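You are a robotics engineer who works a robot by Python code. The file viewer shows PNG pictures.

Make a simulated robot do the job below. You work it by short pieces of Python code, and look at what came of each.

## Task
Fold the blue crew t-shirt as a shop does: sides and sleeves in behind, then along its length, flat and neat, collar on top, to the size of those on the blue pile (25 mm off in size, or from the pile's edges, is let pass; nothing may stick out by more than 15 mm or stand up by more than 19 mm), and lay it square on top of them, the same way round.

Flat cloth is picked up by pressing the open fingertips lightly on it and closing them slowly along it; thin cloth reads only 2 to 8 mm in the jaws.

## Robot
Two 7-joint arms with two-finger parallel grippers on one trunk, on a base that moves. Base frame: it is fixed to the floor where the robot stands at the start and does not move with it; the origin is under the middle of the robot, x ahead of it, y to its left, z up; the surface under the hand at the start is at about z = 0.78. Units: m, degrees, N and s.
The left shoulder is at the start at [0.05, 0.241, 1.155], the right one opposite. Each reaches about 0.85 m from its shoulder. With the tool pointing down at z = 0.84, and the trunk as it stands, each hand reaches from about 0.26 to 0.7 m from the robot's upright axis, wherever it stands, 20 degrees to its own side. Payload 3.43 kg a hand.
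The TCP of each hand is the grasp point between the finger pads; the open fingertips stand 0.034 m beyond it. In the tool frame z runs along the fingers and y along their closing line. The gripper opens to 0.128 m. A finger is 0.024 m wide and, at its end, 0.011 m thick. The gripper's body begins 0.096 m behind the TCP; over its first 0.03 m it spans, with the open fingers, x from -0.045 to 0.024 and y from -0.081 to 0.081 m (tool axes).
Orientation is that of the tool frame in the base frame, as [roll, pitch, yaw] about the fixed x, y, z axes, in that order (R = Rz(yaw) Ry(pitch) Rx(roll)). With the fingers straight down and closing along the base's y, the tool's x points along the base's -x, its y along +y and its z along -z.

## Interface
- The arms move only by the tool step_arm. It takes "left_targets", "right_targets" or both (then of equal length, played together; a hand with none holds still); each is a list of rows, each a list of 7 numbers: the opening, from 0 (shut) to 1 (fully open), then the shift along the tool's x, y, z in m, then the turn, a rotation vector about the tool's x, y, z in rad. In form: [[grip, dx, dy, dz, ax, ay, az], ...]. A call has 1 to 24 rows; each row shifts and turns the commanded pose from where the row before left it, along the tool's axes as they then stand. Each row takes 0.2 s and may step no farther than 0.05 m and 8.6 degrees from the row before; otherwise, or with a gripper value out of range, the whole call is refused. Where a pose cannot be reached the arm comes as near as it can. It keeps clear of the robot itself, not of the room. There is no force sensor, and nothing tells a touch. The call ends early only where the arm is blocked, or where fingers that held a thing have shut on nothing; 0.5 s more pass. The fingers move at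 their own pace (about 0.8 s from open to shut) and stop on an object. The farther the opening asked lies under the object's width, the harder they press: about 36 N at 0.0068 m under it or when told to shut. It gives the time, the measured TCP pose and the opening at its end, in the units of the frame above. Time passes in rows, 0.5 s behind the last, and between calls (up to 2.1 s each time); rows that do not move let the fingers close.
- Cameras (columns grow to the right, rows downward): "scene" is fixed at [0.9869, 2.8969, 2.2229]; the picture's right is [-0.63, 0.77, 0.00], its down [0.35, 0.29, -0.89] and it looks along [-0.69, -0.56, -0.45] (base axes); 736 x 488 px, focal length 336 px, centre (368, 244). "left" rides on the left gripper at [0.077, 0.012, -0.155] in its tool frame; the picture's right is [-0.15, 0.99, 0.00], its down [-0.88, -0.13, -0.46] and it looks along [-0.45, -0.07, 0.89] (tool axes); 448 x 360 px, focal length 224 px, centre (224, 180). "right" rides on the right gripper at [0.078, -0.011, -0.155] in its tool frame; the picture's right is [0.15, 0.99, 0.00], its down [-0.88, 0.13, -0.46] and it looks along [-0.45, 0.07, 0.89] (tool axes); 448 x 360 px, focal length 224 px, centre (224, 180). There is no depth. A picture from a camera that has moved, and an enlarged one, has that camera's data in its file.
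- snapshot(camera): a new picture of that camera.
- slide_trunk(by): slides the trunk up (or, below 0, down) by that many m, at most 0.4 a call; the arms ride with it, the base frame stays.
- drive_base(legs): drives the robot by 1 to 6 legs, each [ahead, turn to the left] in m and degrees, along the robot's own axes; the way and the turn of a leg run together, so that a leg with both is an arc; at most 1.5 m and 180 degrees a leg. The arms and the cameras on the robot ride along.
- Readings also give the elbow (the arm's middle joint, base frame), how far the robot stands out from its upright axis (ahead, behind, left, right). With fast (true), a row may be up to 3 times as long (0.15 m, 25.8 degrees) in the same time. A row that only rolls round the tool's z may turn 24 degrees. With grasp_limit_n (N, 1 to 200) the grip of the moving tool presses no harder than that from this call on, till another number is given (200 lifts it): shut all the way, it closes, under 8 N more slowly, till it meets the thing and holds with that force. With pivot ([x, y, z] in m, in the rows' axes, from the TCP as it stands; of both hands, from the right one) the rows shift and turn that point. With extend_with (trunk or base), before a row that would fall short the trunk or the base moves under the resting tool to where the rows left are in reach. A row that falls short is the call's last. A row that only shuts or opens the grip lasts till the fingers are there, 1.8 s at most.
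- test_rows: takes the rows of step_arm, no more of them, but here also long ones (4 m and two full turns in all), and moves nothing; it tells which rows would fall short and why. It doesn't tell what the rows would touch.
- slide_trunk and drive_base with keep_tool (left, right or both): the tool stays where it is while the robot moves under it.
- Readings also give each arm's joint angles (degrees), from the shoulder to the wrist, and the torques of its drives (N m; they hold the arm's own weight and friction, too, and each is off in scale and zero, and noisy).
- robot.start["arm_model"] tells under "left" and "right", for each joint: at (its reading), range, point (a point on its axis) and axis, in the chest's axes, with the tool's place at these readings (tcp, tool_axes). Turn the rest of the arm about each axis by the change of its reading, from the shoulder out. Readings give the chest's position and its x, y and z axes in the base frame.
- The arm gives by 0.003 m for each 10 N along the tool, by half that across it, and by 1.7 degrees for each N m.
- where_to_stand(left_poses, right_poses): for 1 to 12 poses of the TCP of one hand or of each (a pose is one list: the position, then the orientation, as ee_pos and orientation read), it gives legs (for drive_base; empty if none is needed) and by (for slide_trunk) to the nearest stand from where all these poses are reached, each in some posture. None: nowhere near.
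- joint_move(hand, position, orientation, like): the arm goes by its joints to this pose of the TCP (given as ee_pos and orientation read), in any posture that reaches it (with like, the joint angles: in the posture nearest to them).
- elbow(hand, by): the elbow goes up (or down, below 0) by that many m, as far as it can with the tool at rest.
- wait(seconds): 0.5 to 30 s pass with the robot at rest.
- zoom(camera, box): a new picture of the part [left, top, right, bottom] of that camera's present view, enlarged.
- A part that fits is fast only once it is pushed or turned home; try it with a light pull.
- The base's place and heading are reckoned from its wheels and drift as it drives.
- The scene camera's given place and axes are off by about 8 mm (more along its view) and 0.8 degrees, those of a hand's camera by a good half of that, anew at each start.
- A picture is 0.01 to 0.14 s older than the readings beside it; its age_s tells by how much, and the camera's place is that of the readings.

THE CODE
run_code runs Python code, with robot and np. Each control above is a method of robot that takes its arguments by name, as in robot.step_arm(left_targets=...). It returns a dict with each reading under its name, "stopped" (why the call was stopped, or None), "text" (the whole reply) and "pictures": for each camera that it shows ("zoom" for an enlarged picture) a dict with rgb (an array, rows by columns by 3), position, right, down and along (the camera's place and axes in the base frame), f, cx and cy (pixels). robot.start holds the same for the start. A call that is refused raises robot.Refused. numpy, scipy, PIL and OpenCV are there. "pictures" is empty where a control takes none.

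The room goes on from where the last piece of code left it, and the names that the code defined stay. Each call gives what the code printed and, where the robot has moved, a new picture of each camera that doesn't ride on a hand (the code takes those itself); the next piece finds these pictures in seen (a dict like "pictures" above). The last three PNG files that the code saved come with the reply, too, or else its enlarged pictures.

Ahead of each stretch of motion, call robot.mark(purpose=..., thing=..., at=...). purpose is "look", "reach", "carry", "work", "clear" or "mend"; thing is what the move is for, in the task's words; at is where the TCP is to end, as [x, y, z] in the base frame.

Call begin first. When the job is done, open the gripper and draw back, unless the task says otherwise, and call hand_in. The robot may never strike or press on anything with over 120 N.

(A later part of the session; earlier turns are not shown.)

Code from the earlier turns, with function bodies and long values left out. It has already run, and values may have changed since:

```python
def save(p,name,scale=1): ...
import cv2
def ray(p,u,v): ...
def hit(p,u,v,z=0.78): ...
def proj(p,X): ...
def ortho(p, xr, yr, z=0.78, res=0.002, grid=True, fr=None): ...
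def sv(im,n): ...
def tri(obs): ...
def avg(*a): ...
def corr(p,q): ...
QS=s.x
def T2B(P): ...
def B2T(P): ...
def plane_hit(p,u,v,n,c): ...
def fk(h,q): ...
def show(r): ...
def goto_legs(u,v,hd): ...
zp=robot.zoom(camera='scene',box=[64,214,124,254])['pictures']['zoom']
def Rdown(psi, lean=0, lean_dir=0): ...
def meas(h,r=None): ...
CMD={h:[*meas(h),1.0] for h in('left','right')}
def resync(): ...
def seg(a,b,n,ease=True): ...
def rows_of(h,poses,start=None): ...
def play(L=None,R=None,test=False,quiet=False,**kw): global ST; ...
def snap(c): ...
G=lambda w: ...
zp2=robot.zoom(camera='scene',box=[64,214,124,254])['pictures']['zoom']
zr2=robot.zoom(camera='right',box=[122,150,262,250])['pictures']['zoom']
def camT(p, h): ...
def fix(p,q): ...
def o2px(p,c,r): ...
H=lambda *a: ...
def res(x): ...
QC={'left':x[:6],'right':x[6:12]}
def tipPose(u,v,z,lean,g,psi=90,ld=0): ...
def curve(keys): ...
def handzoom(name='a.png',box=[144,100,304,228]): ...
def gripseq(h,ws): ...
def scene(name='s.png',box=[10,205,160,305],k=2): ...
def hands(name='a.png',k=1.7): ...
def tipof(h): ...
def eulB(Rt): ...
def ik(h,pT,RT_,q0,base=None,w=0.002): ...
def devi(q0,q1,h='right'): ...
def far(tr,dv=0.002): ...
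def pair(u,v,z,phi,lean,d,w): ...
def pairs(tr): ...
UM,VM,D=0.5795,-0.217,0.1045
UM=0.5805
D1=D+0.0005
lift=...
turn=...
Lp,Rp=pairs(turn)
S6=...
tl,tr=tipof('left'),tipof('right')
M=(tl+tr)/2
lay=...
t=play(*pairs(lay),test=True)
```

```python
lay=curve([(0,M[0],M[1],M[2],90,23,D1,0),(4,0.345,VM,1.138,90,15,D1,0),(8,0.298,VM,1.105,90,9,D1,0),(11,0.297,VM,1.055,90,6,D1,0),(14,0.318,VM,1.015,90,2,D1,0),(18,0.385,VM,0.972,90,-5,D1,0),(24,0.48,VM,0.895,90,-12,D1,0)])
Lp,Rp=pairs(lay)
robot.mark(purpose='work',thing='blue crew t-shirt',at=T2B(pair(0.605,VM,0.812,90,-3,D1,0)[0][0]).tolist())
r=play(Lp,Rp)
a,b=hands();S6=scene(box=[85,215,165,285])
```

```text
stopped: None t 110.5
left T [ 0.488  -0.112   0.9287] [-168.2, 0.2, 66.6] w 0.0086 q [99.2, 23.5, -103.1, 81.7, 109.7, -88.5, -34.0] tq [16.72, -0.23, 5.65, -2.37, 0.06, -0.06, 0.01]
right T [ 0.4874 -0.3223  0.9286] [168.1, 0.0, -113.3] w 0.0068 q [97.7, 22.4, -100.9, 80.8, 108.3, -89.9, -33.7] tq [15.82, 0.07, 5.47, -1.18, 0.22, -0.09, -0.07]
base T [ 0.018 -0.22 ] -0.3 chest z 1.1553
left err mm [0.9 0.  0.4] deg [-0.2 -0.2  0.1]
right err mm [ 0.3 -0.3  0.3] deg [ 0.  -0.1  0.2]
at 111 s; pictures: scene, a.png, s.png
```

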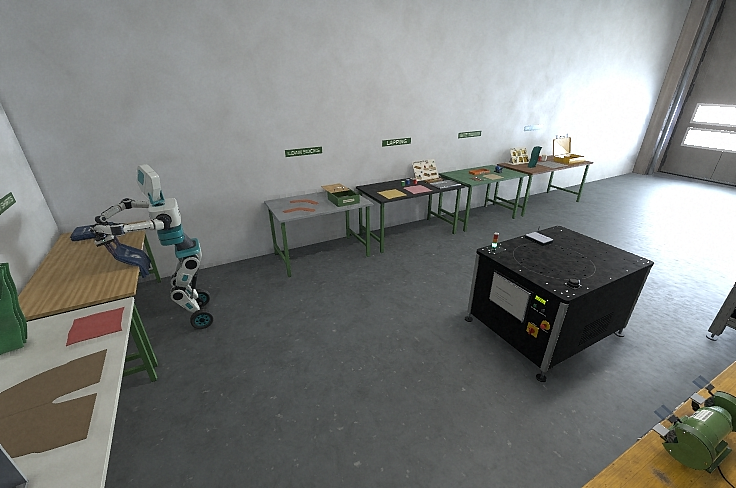

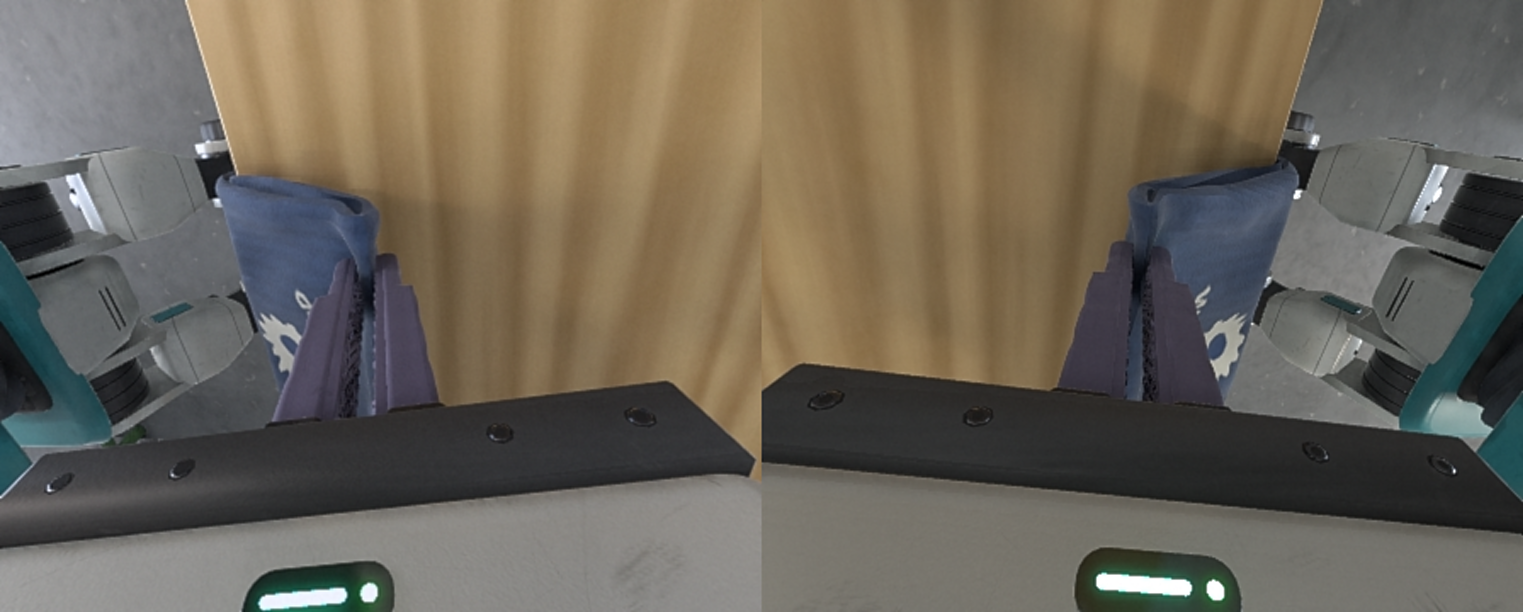

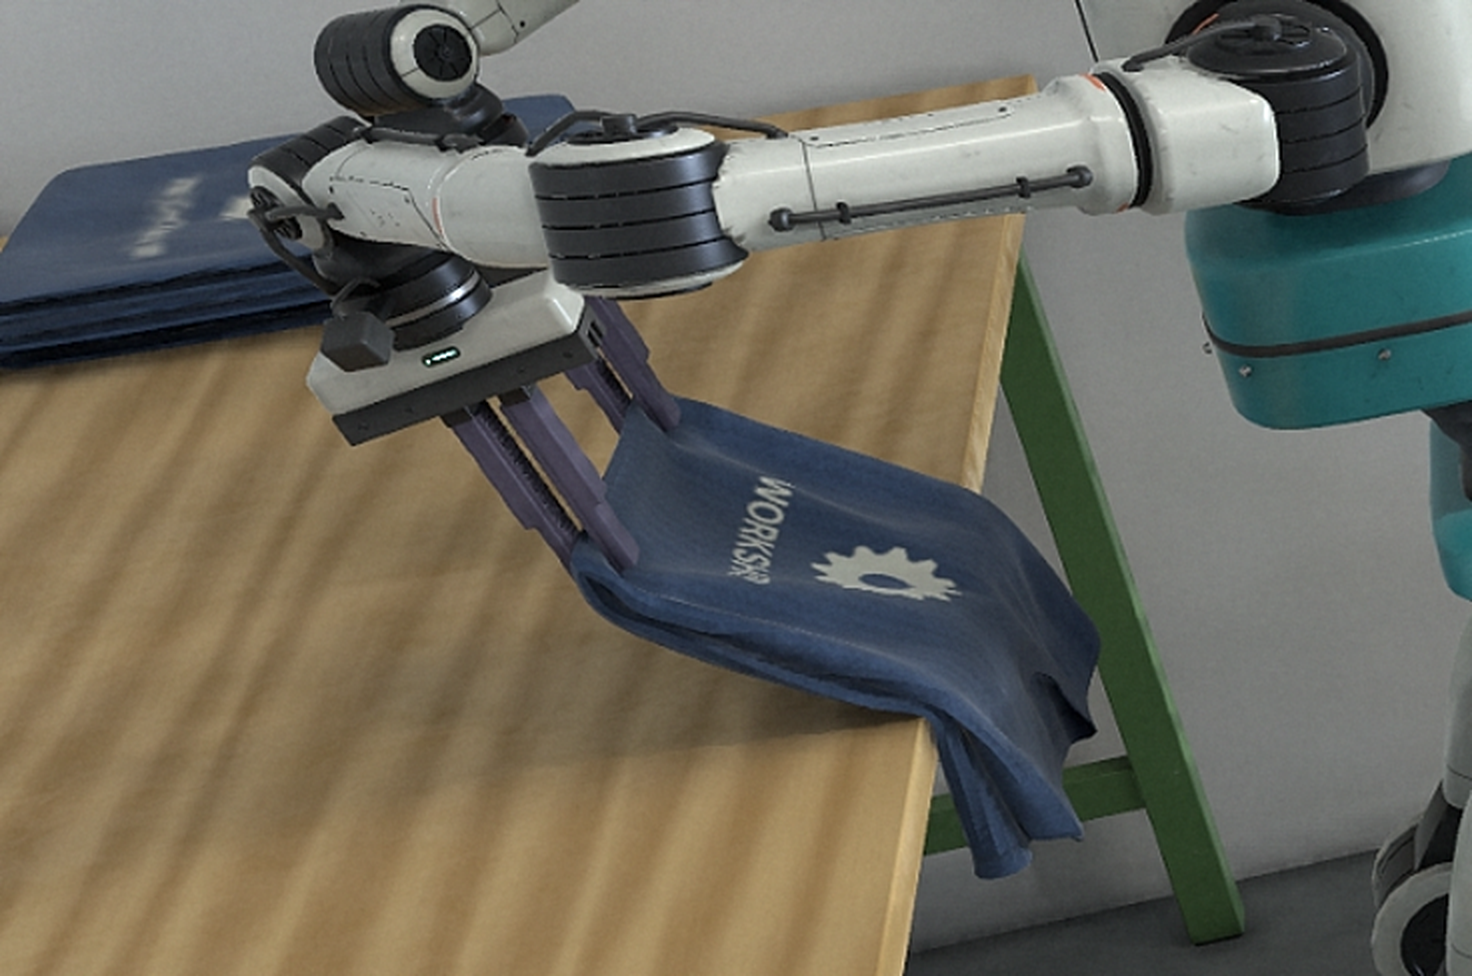

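```python
lay2=curve([(0,0.48,VM,0.895,90,-12,D1,0),(4,0.525,VM,0.85,90,-12,D1,0),(8,0.568,VM,0.816,90,-9,D1,0),(11,0.592,VM,0.806,90,-6,D1,0)])
Lp,Rp=pairs(lay2)
t=play(Lp,Rp,test=True)
if 'every row' in t['text']:
    r=play(Lp,Rp)
    a,b=hands();S6=scene(box=[90,230,160,285])
    sv(np.hstack([ortho(p,(0.25,0.7),(-0.45,0.0),z=0.80,res=0.001,fr=T2B) for p in(a,b)]),'b.png')
```

```text
every row is in reach
stopped: None t 113.4
left T [ 0.5961 -0.1123  0.84  ] [-174.1, -0.4, 66.5] w 0.0086 q [88.2, 8.8, -105.8, 47.1, 103.1, -82.0, -53.0] tq [18.87, 0.27, 3.83, -1.94, -0.08, 0.13, 0.09]
right T [ 0.5956 -0.3223  0.8395] [173.9, 0.1, -113.5] w 0.0068 q [87.0, 7.9, -103.1, 45.8, 101.2, -83.0, -53.4] tq [18.9, 0.58, 4.66, -0.58, 0.14, -0.09, -0.08]
base T [ 0.018 -0.22 ] -0.3 chest z 1.1535
left err mm [ 0.6 -0.3  0.2] deg [ 0.4 -0.1  0. ]
right err mm [ 0.1 -0.3 -0.3] deg [0.1 0.1 0. ]
at 114 s; pictures: scene, a.png, s.png, b.png
```

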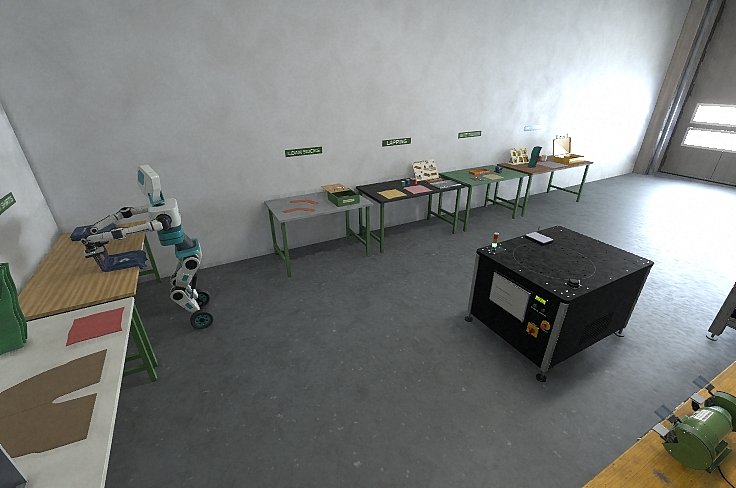

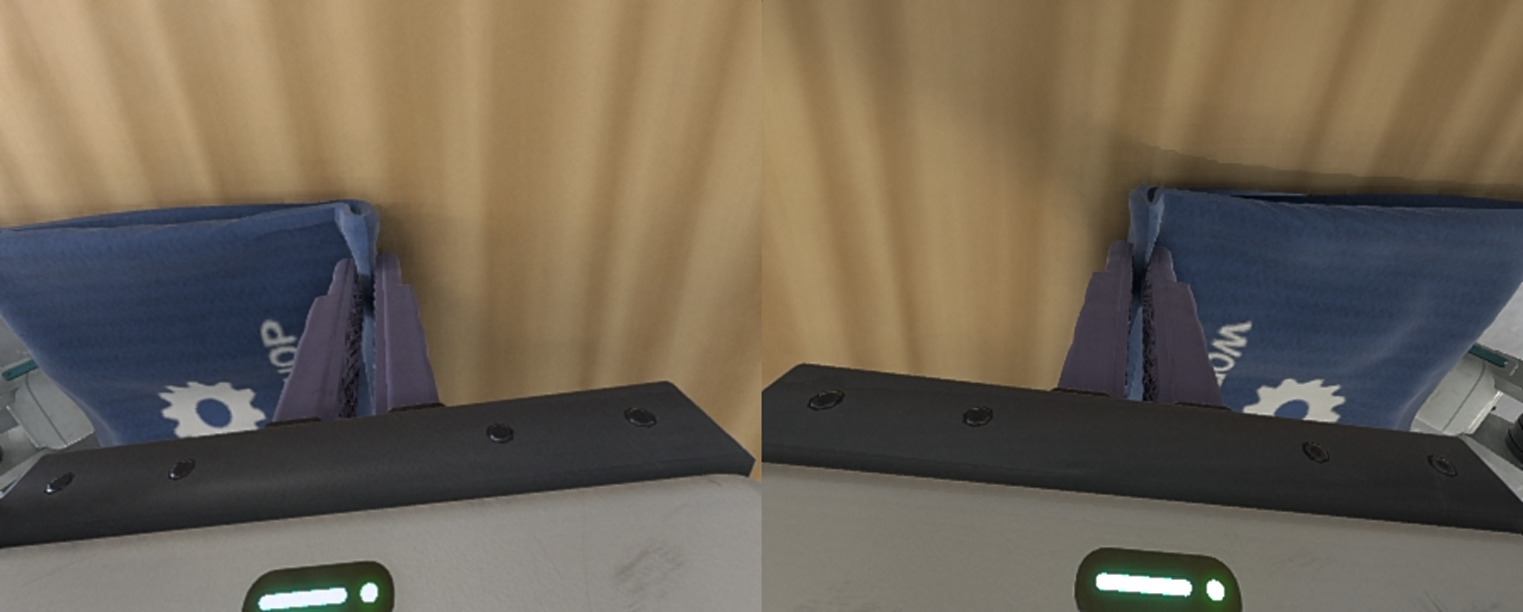

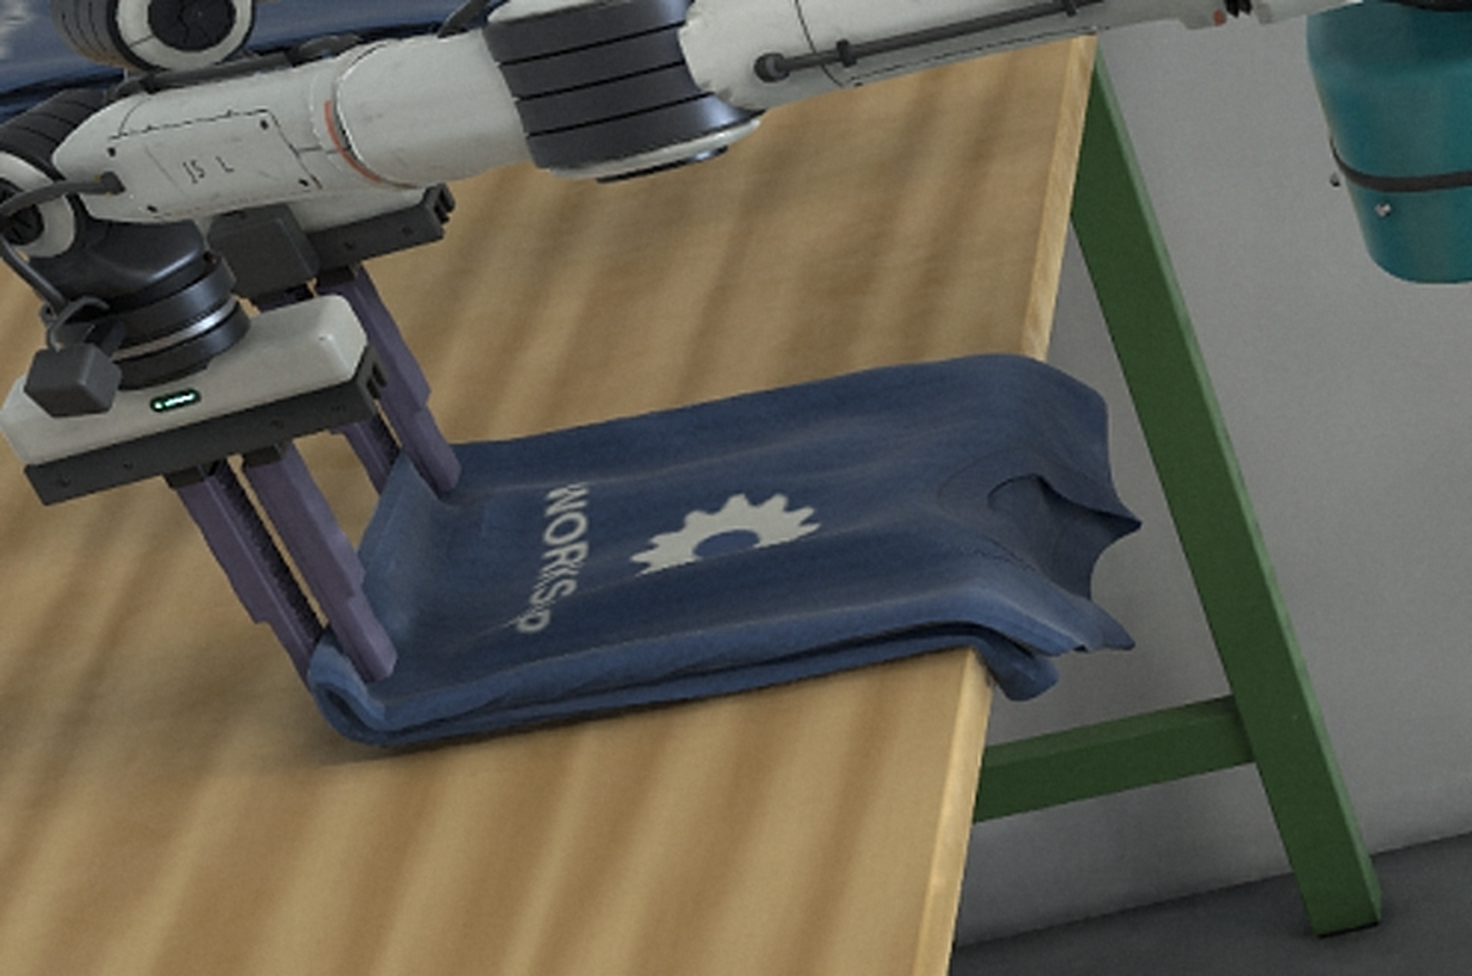

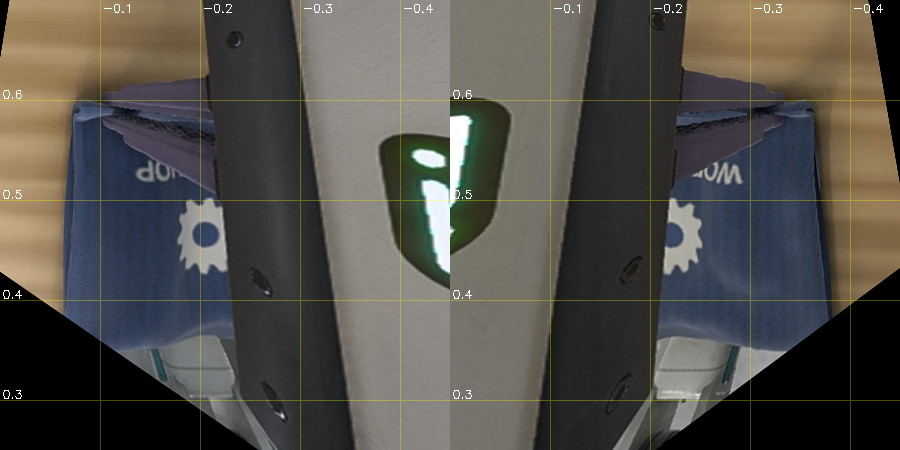

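```python
zl7=fix(robot.zoom(camera='left',box=[0,90,240,200])['pictures']['zoom'],QC['left'])
zr7=fix(robot.zoom(camera='right',box=[208,80,448,190])['pictures']['zoom'],QC['right'])
o1=ortho(zl7,(0.33,0.63),(-0.15,-0.02),z=0.795,res=0.0004,fr=T2B);o2=ortho(zr7,(0.33,0.63),(-0.42,-0.29),z=0.795,res=0.0004,fr=T2B)
def gam(im,g=0.6): return (255*(np.asarray(im)/255.)**g).astype(np.uint8)
sv(gam(np.hstack([o1,o2])),'b.png')
print(B2T(zl7['position']),B2T(zr7['position']))
S7=scene(box=[120,245,156,275])
```

```text
[ 0.62593706 -0.03701345  0.99223808] [ 0.62102067 -0.39649168  0.99071349]
at 114 s; pictures: b.png, s.png
```

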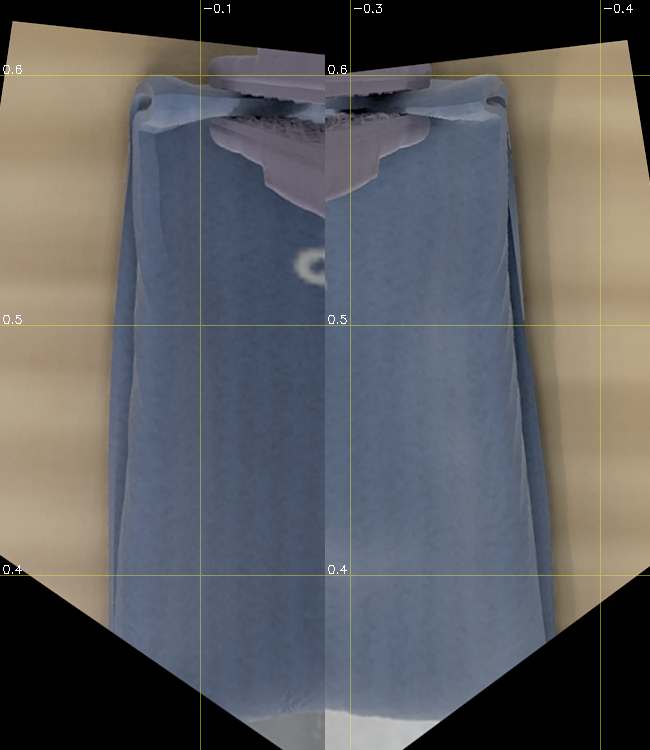

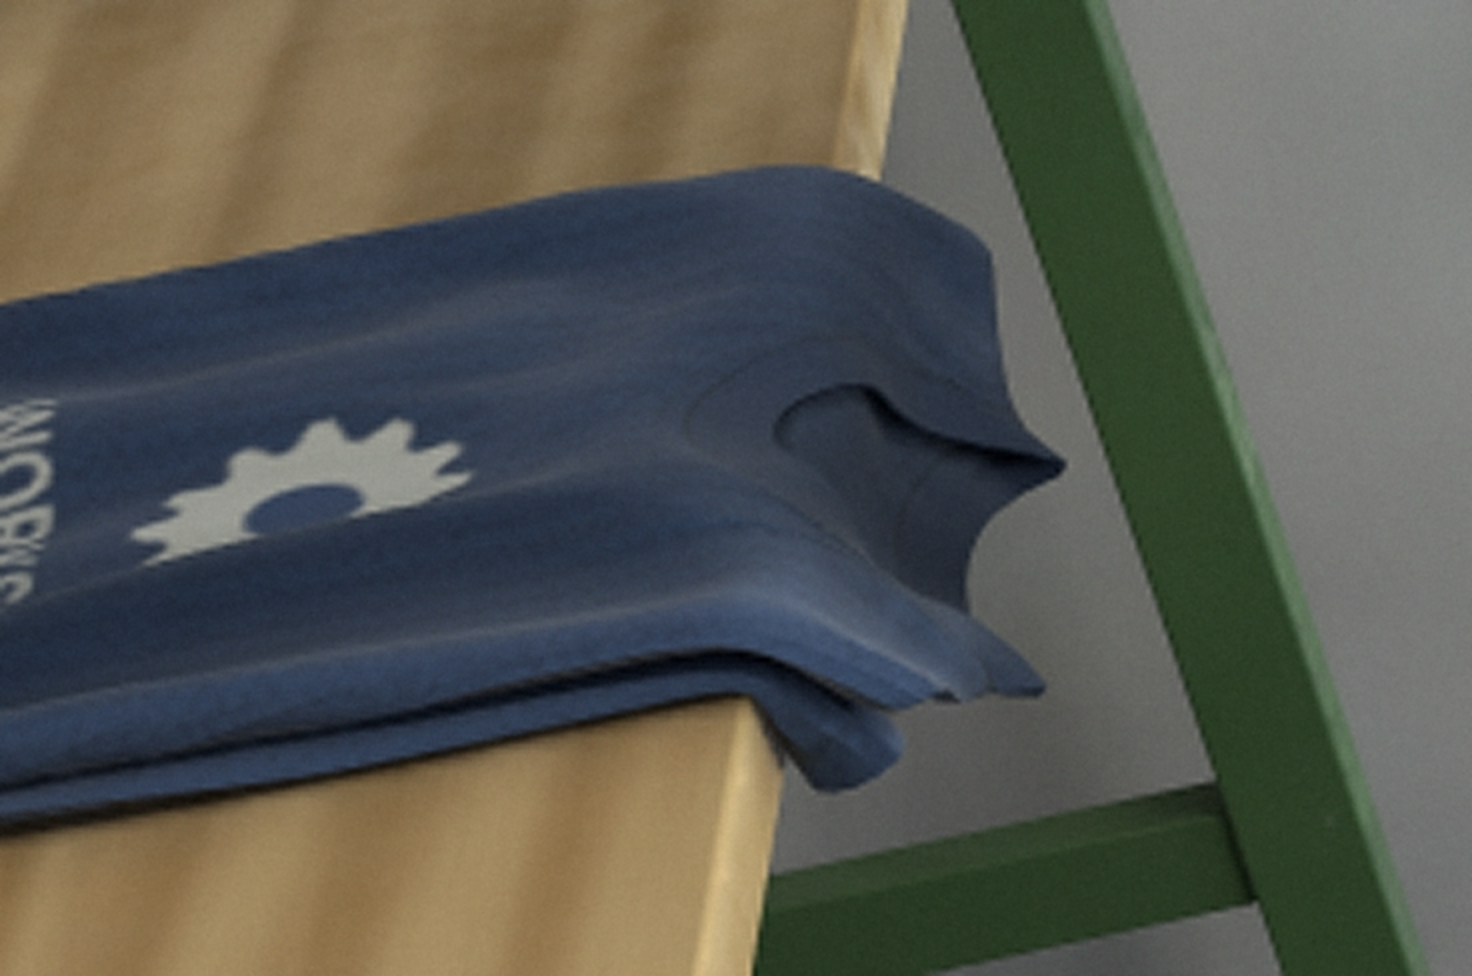

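```python
ZR2=fix(zr2,QC['right']);ZP=corr(zp,QS);ZP2=corr(zp2,QS)
for zz in(0.81,0.82,0.825,0.83,0.835):
    print(zz,{n:np.round(B2T(hit(ZR2,u/3,v/3,zz))[:2],3).tolist() for n,(u,v) in dict(shN=(592,346),hemN=(622,341),shF=(74,652),tipN=(341,330),tipF=(84,516),farE=(400,817),foldN=(1270,795),gear=(677,718)).items()})
for n,pr,ps,S in [('tipF0',(113,398),(1325,333),ZP),('tipN0',(376,216),(1277,458),ZP),('gear',(677,718),(705,374),ZP),('foldN',(1270,795),(147,575),ZP),('shF',(74,652),(1188,192),ZP2),('foldN2',(1290,735),(166,625),ZP)]:
    X,e=tri([(ZR2,pr[0]/3,pr[1]/3),(S,ps[0]/2,ps[1]/2)]);print(n,np.round(B2T(X),4),e)
```

```text
0.81 {'shN': [0.665, -0.951], 'hemN': [0.669, -0.943], 'shF': [0.664, -1.246], 'tipN': [0.615, -1.005], 'tipF': [0.62, -1.16], 'farE': [0.815, -1.254], 'foldN': [0.995, -0.953], 'gear': [0.826, -1.096]}
0.82 {'shN': [0.658, -0.94], 'hemN': [0.662, -0.932], 'shF': [0.658, -1.227], 'tipN': [0.61, -0.993], 'tipF': [0.614, -1.143], 'farE': [0.804, -1.234], 'foldN': [0.979, -0.942], 'gear': [0.815, -1.081]}
0.825 {'shN': [0.655, -0.935], 'hemN': [0.658, -0.926], 'shF': [0.654, -1.218], 'tipN': [0.607, -0.986], 'tipF': [0.611, -1.135], 'farE': [0.799, -1.225], 'foldN': [0.971, -0.936], 'gear': [0.809, -1.074]}
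0.83 {'shN': [0.651, -0.929], 'hemN': [0.655, -0.921], 'shF': [0.651, -1.208], 'tipN': [0.604, -0.98], 'tipF': [0.608, -1.126], 'farE': [0.794, -1.215], 'foldN': [0.963, -0.93], 'gear': [0.804, -1.066]}
0.835 {'shN': [0.648, -0.923], 'hemN': [0.651, -0.915], 'shF': [0.647, -1.199], 'tipN': [0.601, -0.974], 'tipF': [0.606, -1.118], 'farE': [0.788, -1.206], 'foldN': [0.956, -0.925], 'gear': [0.798, -1.059]}
tipF0 [ 0.5979 -1.12    0.7901] [array([-2.1, -2.1]), array([-3.8, -0.4])]
tipN0 [ 0.6013 -0.9808  0.7869] [array([-1.8, -2.1]), array([-3.3, -0.4])]
gear [ 0.7921 -1.0508  0.8397] [array([-0.1, -0.6]), array([-0.6, -0.4])]
foldN [ 0.9554 -0.9244  0.8359] [array([0. , 0.6]), array([0.8, 0.7])]
shF [ 0.638  -1.178   0.8444] [array([-1.1, -2. ]), array([-2.8, -1.1])]
foldN2 [ 0.953  -0.9138  0.8174] [array([0.1, 1. ]), array([1.4, 1.1])]
at 114 s; pictures: none, as the robot has not moved
```

```python
rel=curve([(0,0.592,VM,0.806,90,-6,D1,0.026),(1,0.597,VM,0.805,90,-5,D1,0.026),(3,0.606,VM,0.805,90,-3,D1,0.028),(6,0.624,VM,0.807,90,1,D1,0.03),(9,0.628,VM,0.84,90,5,D1,0.034),(14,0.585,VM,0.92,90,28,D1+0.01,0.05),(18,0.55,VM,0.93,90,48,D1+0.02,0.06)])
Lp,Rp=pairs(rel)
t=play(Lp,Rp,test=True)
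if 'every row' in t['text']:
    robot.mark(purpose='clear',thing='blue crew t-shirt',at=T2B(Lp[-1][0]).tolist())
    r=play(Lp,Rp)
    a,b=hands();S6=scene(box=[90,230,160,285])
    sv(np.hstack([ortho(p,(0.25,0.7),(-0.45,0.0),z=0.80,res=0.001,fr=T2B) for p in(a,b)]),'b.png')
```

```text
every row is in reach
stopped: None t 118.5
left T [ 0.5256 -0.0919  0.9526] [131.8, 0.2, 66.4] w 0.0605 q [107.7, 35.2, -118.2, 127.1, 40.3, -73.7, 16.4] tq [12.64, -0.54, 5.17, -1.35, -0.81, -0.21, 0.04]
right T [ 0.5253 -0.3422  0.9535] [-132.0, -0.1, -113.5] w 0.0603 q [106.5, 34.1, -116.4, 126.4, 40.9, -74.9, 15.5] tq [12.14, -0.31, 5.47, -1.19, -0.59, -0.22, -0.14]
base T [ 0.018 -0.22 ] -0.3 chest z 1.1542
left err mm [ 0.9  0.1 -0.2] deg [-0.2 -0.2 -0.1]
right err mm [ 0.6 -0.2  0.7] deg [-0.1 -0.   0. ]
at 118 s; pictures: scene, a.png, s.png, b.png
```

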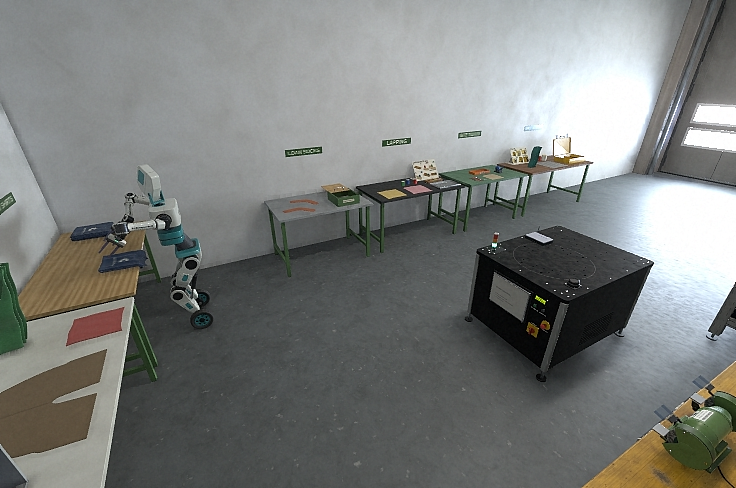

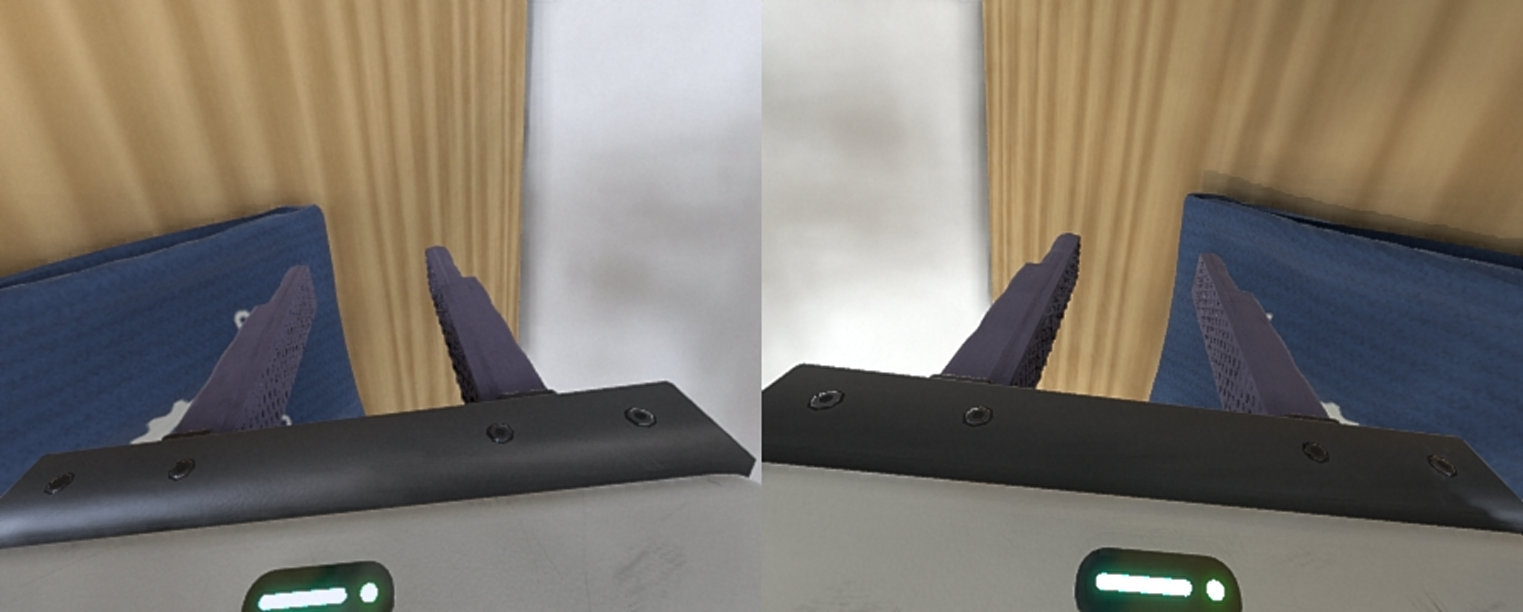

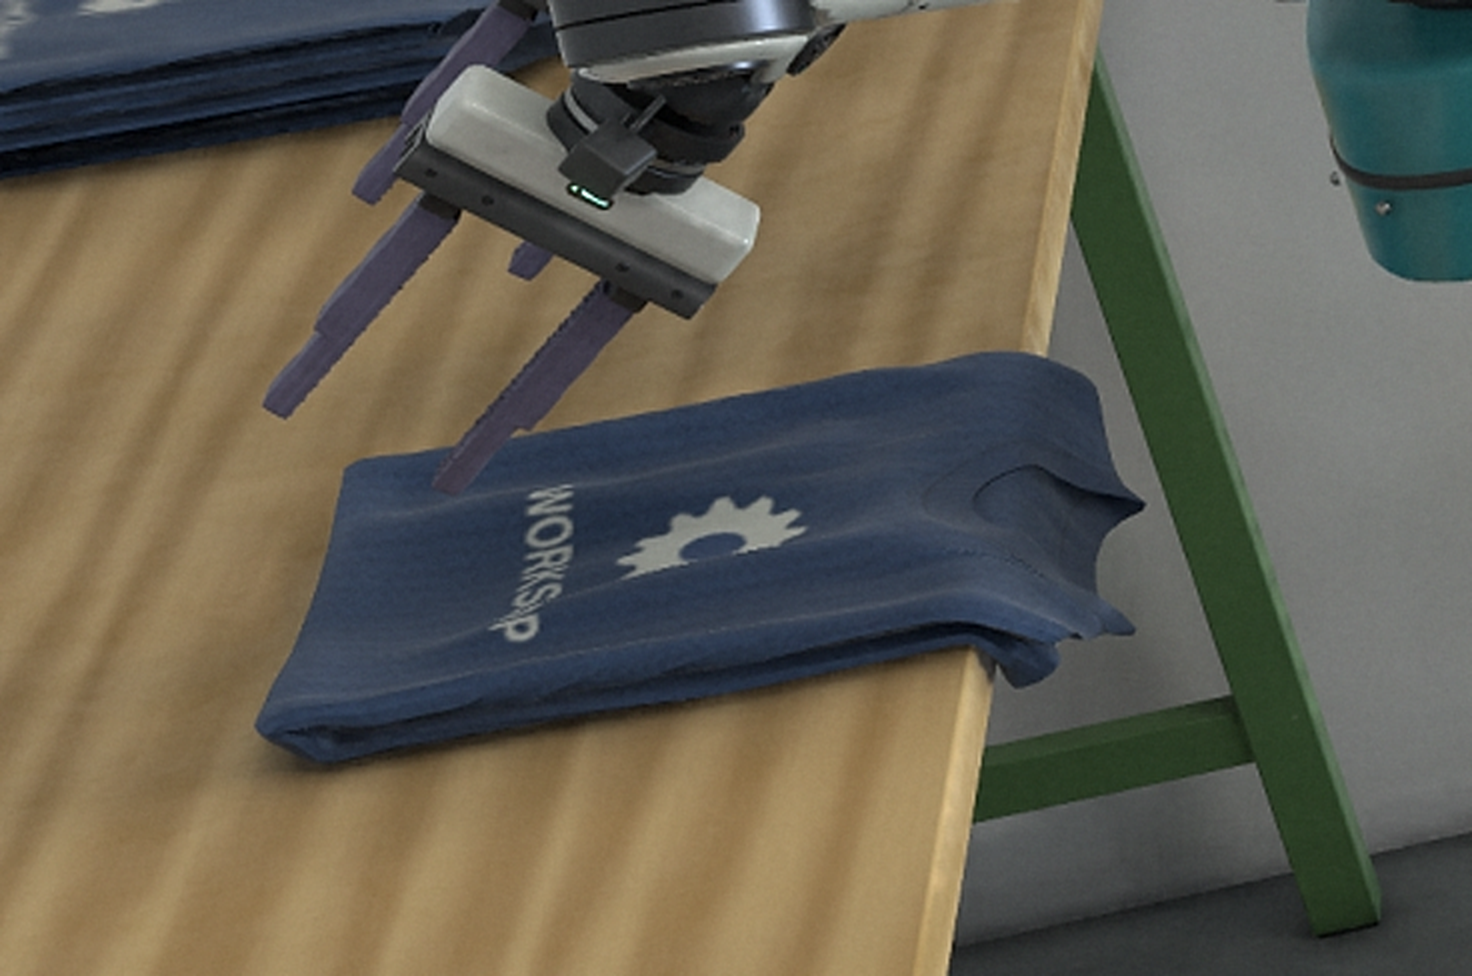

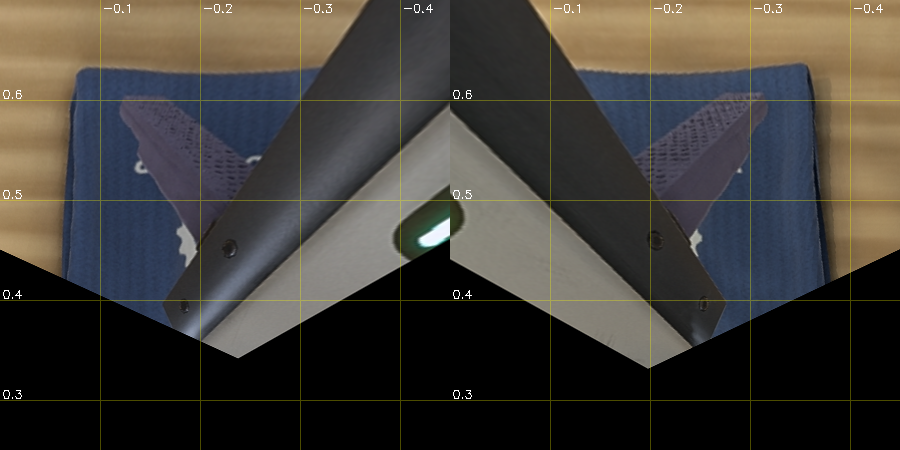

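```python
robot.mark(purpose='reach',thing='blue crew t-shirt',at=T2B([0.20,-0.11,0.80]).tolist())
r=robot.drive_base(legs=[[-0.29,0]]);ST=r;resync();show(r)
a,b=hands('c.png')
A0,B0=a,b
VM=-0.22
fr=pair(0.245,VM,0.79,90,80,0.11,0.06)
Lp=seg(CMD['left'],fr[0],8);Rp=seg(CMD['right'],fr[1],8)
t=play(Lp,Rp,test=True)
sv(np.hstack([ortho(p,(0.25,0.7),(-0.45,0.0),z=0.80,res=0.001,fr=T2B) for p in(a,b)]),'b.png')
```

```text
stopped: None t 120.7
left T [ 0.2452 -0.0917  0.9532] [131.9, 0.1, 66.4] w 0.0605 q [107.8, 35.2, -118.1, 127.1, 40.6, -73.7, 16.2] tq [12.8, -0.4, 4.92, -1.6, -0.84, -0.14, 0.03]
right T [ 0.2449 -0.3417  0.953 ] [-132.1, -0.1, -113.5] w 0.0603 q [106.4, 34.1, -116.4, 126.3, 41.0, -74.9, 15.4] tq [12.77, -0.27, 4.9, -0.51, -0.68, -0.1, -0.11]
base T [-0.265 -0.218] -0.2 chest z 1.1542
every row is in reach
at 121 s; pictures: scene, c.png, b.png
```

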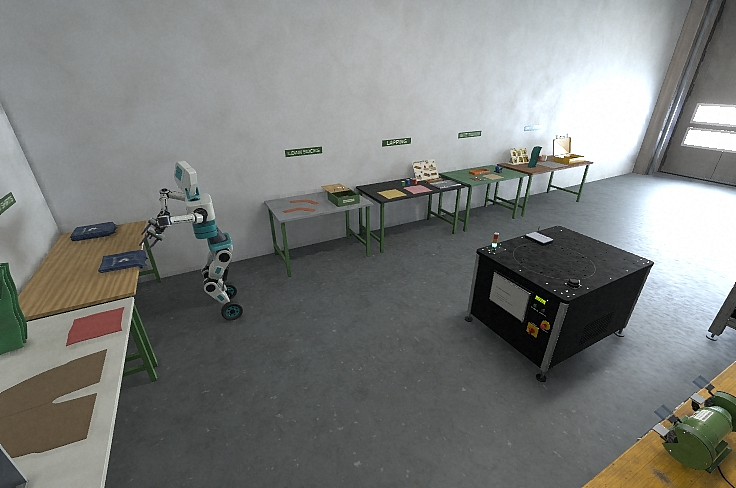

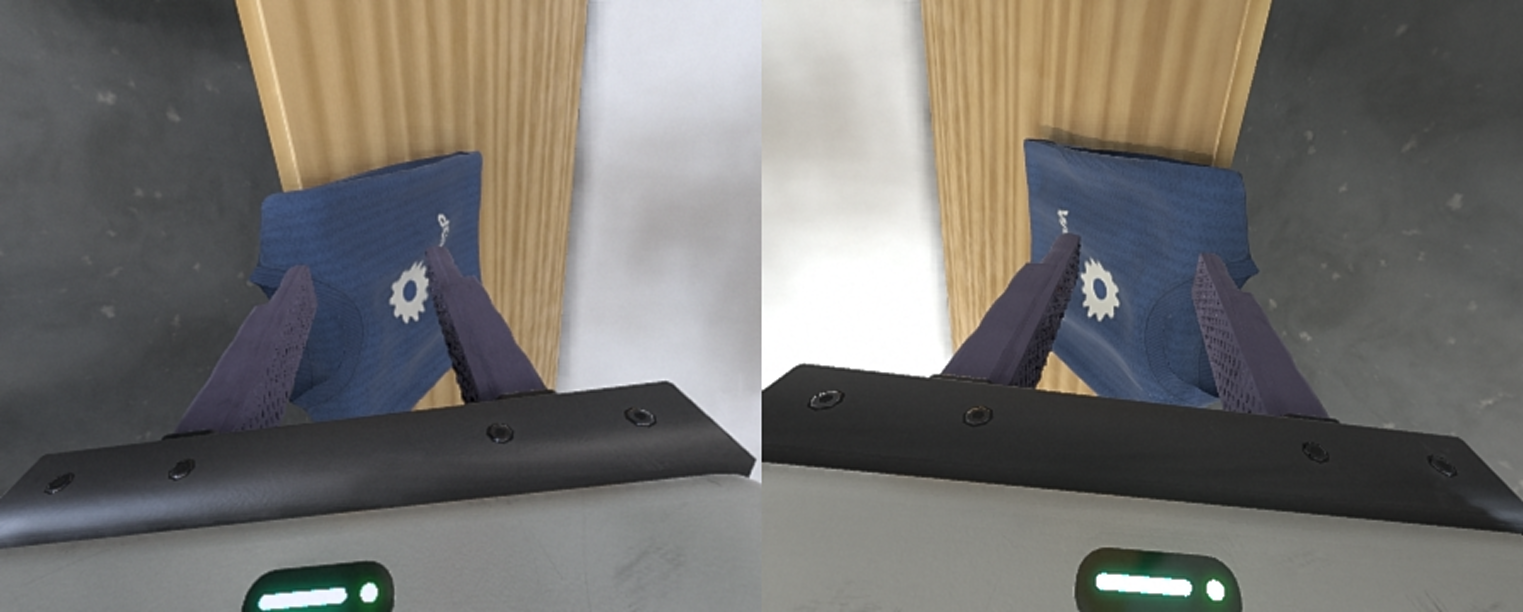

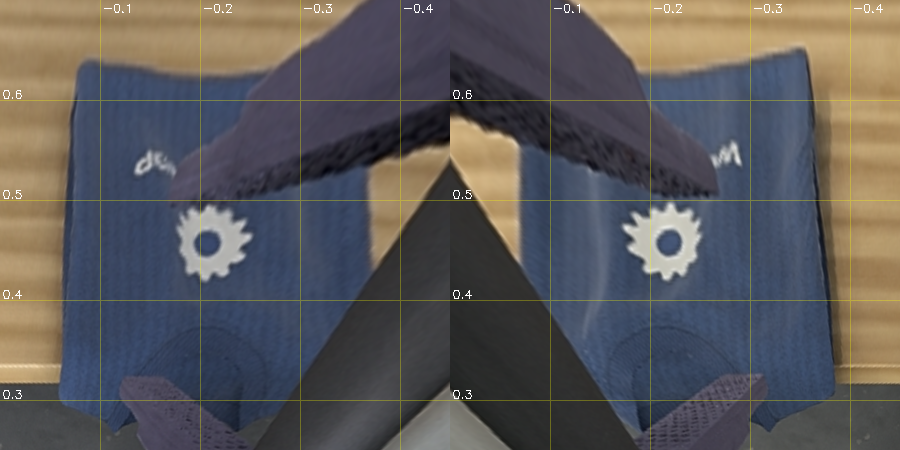

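```python
robot.mark(purpose='reach',thing='blue crew t-shirt',at=T2B(fr[0][0]).tolist())
r=play(Lp,Rp)
a,b=hands('c.png')
def zoomat(h,P,half=60,name=None,k=2.5,rot=0):
    p=fix(snap(h),QC[h]);c=proj(p,T2B(P))[0]
    bx=[int(max(0,c[0]-half)),int(max(0,c[1]-half*0.8)),int(min(448,c[0]+half)),int(min(360,c[1]+half*0.8))]
    zz=fix(robot.zoom(camera=h,box=bx)['pictures']['zoom'],QC[h])
    if name: sv(cv2.resize(gam(zz['rgb'],0.7),None,fx=k,fy=k,interpolation=cv2.INTER_CUBIC),name)
    return zz
def front(p,u=0.32,vr=(-0.42,-0.02),zr=(0.72,0.85),res=0.0003):
    vs=np.arange(vr[1],vr[0],-res);zs=np.arange(zr[1],zr[0],-res);V,Z=np.meshgrid(vs,zs)
    uv,w=proj(p,T2B(np.stack([np.full_like(V,u),V,Z],-1)))
    im=gam(cv2.remap(np.asarray(p['rgb']).astype(np.uint8),(uv[...,0]-.5).astype(np.float32),(uv[...,1]-.5).astype(np.float32),cv2.INTER_CUBIC),0.65)
    for v in np.arange(np.ceil(vr[0]*20)/20,vr[1],0.05): c=int((vr[1]-v)/res);cv2.line(im,(c,0),(c,12),(255,255,0),1);cv2.putText(im,'%.2f'%v,(c+2,24),0,0.4,(255,255,0),1)
    for zz in np.arange(np.ceil(zr[0]*50)/50,zr[1],0.02): c=int((zr[1]-zz)/res);cv2.line(im,(0,c),(12,c),(255,255,0),1);cv2.putText(im,'%.2f'%zz,(14,c+4),0,0.4,(255,255,0),1)
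    return im
FL=zoomat('left',[0.32,-0.13,0.785],80);FR=zoomat('right',[0.32,-0.31,0.785],80)
sv(np.vstack([front(FL),front(FR)]),'a.png')
```

```text
stopped: None t 123.5
left T [ 0.211  -0.1095  0.7955] [100.0, 0.2, 66.6] w 0.0605 q [60.3, 24.9, -125.2, 107.5, -30.4, -97.8, 33.0] tq [10.32, 0.44, 3.5, 1.92, -0.98, -0.46, 0.03]
right T [ 0.2109 -0.3298  0.795 ] [-100.1, 0.1, -113.7] w 0.0603 q [59.7, 25.1, -124.3, 107.3, -31.0, -97.1, 32.2] tq [10.32, -0.18, 3.63, 2.73, -0.87, -0.42, -0.12]
base T [-0.265 -0.218] -0.2 chest z 1.1534
left err mm [-0.6  0.5 -0.4] deg [-0.2 -0.   0.1]
right err mm [-0.6  0.2 -0.9] deg [ 0.1  0.1 -0.2]
at 123 s; pictures: scene, c.png, a.png
```

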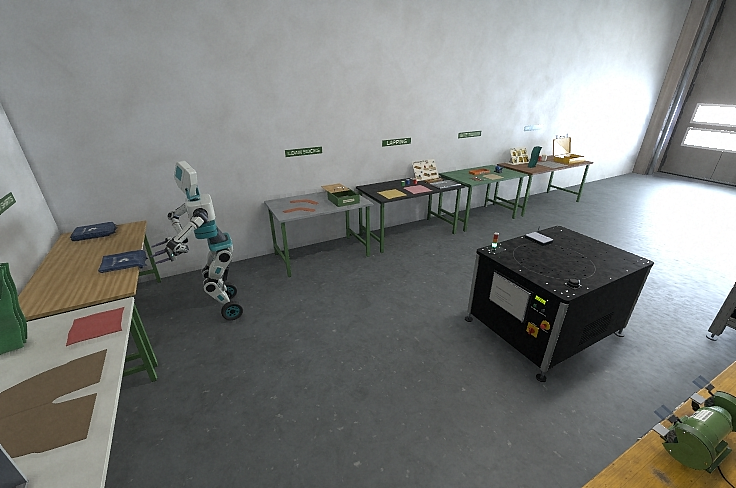

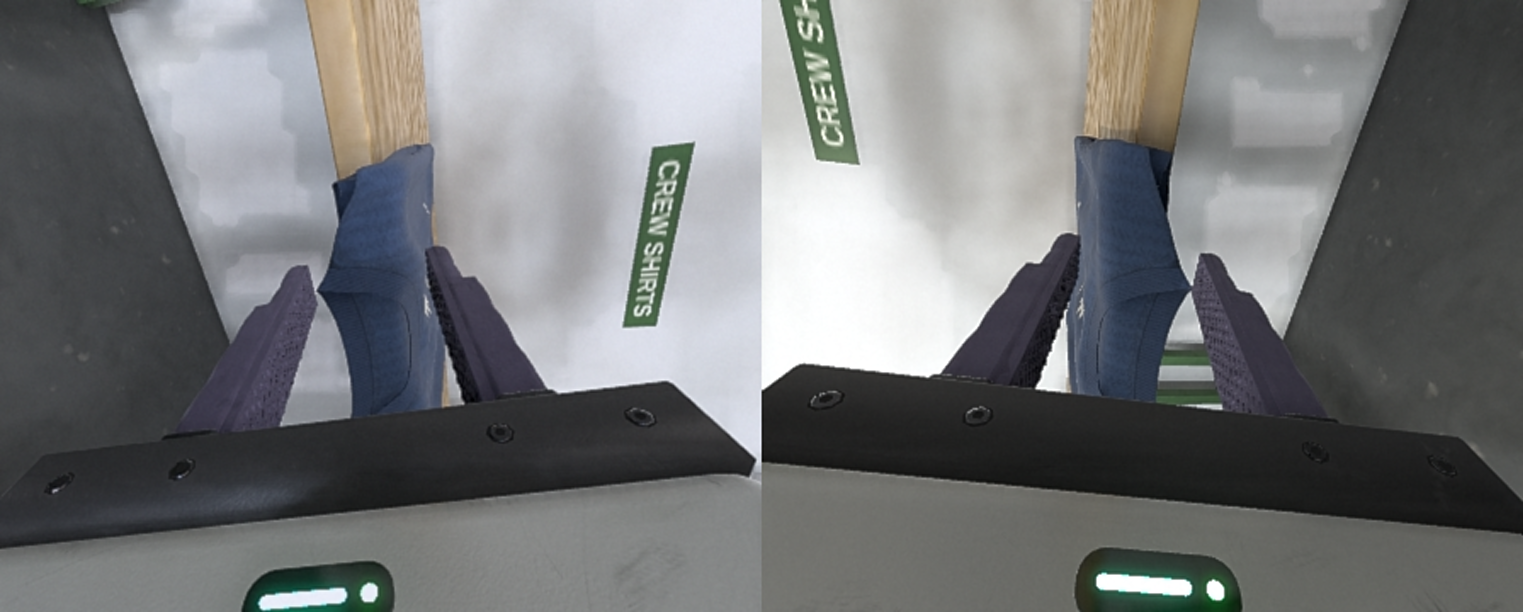

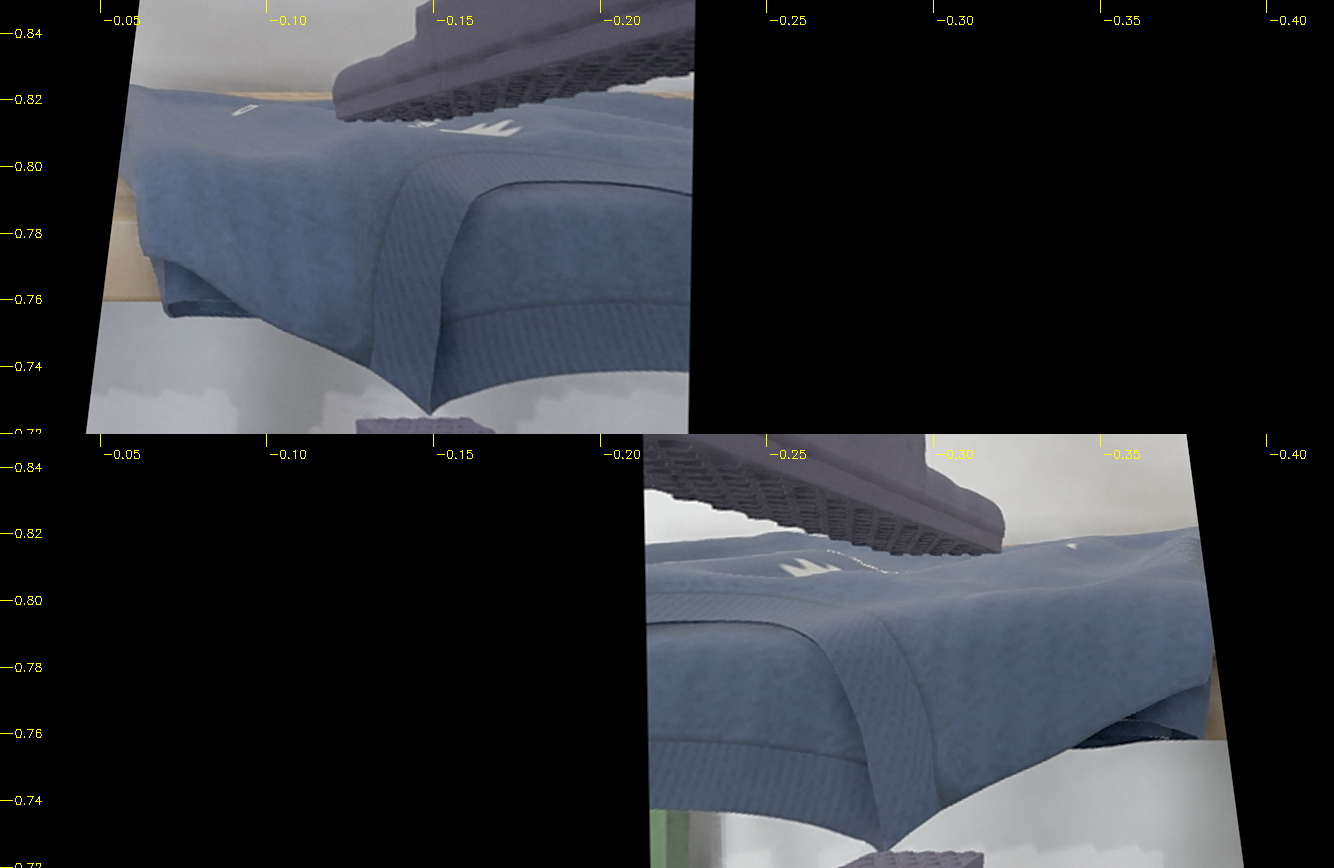

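```python
k=1.7
def hp(x,y): return ((x-(762 if x>762 else 0))/k,y/k)
for n,o in [('tipL',[(a,*hp(317,291)),(A0,*hp(250,279))]),('tipR',[(b,*hp(1192,289)),(B0,*hp(1259,272))]),('shL',[(a,*hp(355,172)),(A0,*hp(262,200))]),('shR',[(b,*hp(1150,150)),(B0,*hp(1243,175))])]:
    X,e=tri(o);print(n,np.round(B2T(X),3),e)
S7=scene(box=[125,248,155,272])
for n,px in [('edge',(740,690))]: pass
print('edge',np.round(B2T(hit(A0,*hp(283,150),0.78)),3),np.round(B2T(hit(B0,*hp(1227,100),0.78)),3))
for px,c in [((333,182),a),((1173,152),b)]:
    print([np.round(B2T(plane_hit(c,*hp(*px),T2B([1,0,0]),u)),3) for u in(0.32,0.335)])
S8=scene('c.png',box=[185,195,255,300],k=2)
```

```text
tipL [ 0.299 -0.138  0.735] [array([-0.2, -0.7]), array([0. , 0.6])]
tipR [ 0.302 -0.293  0.732] [array([ 0. , -0.2]), array([0. , 0.2])]
shL [ 0.312 -0.064  0.774] [array([0.1, 0.5]), array([-0.1, -0.4])]
shR [ 0.321 -0.381  0.774] [array([-0.1,  0.5]), array([ 0.1, -0.4])]
edge [ 0.34 -0.03  0.78] [ 0.35  -0.432  0.78 ]
[array([ 0.32 , -0.069,  0.756]), array([ 0.335, -0.071,  0.751])]
[array([ 0.32 , -0.382,  0.759]), array([ 0.335, -0.381,  0.755])]
at 123 s; pictures: s.png, c.png
```

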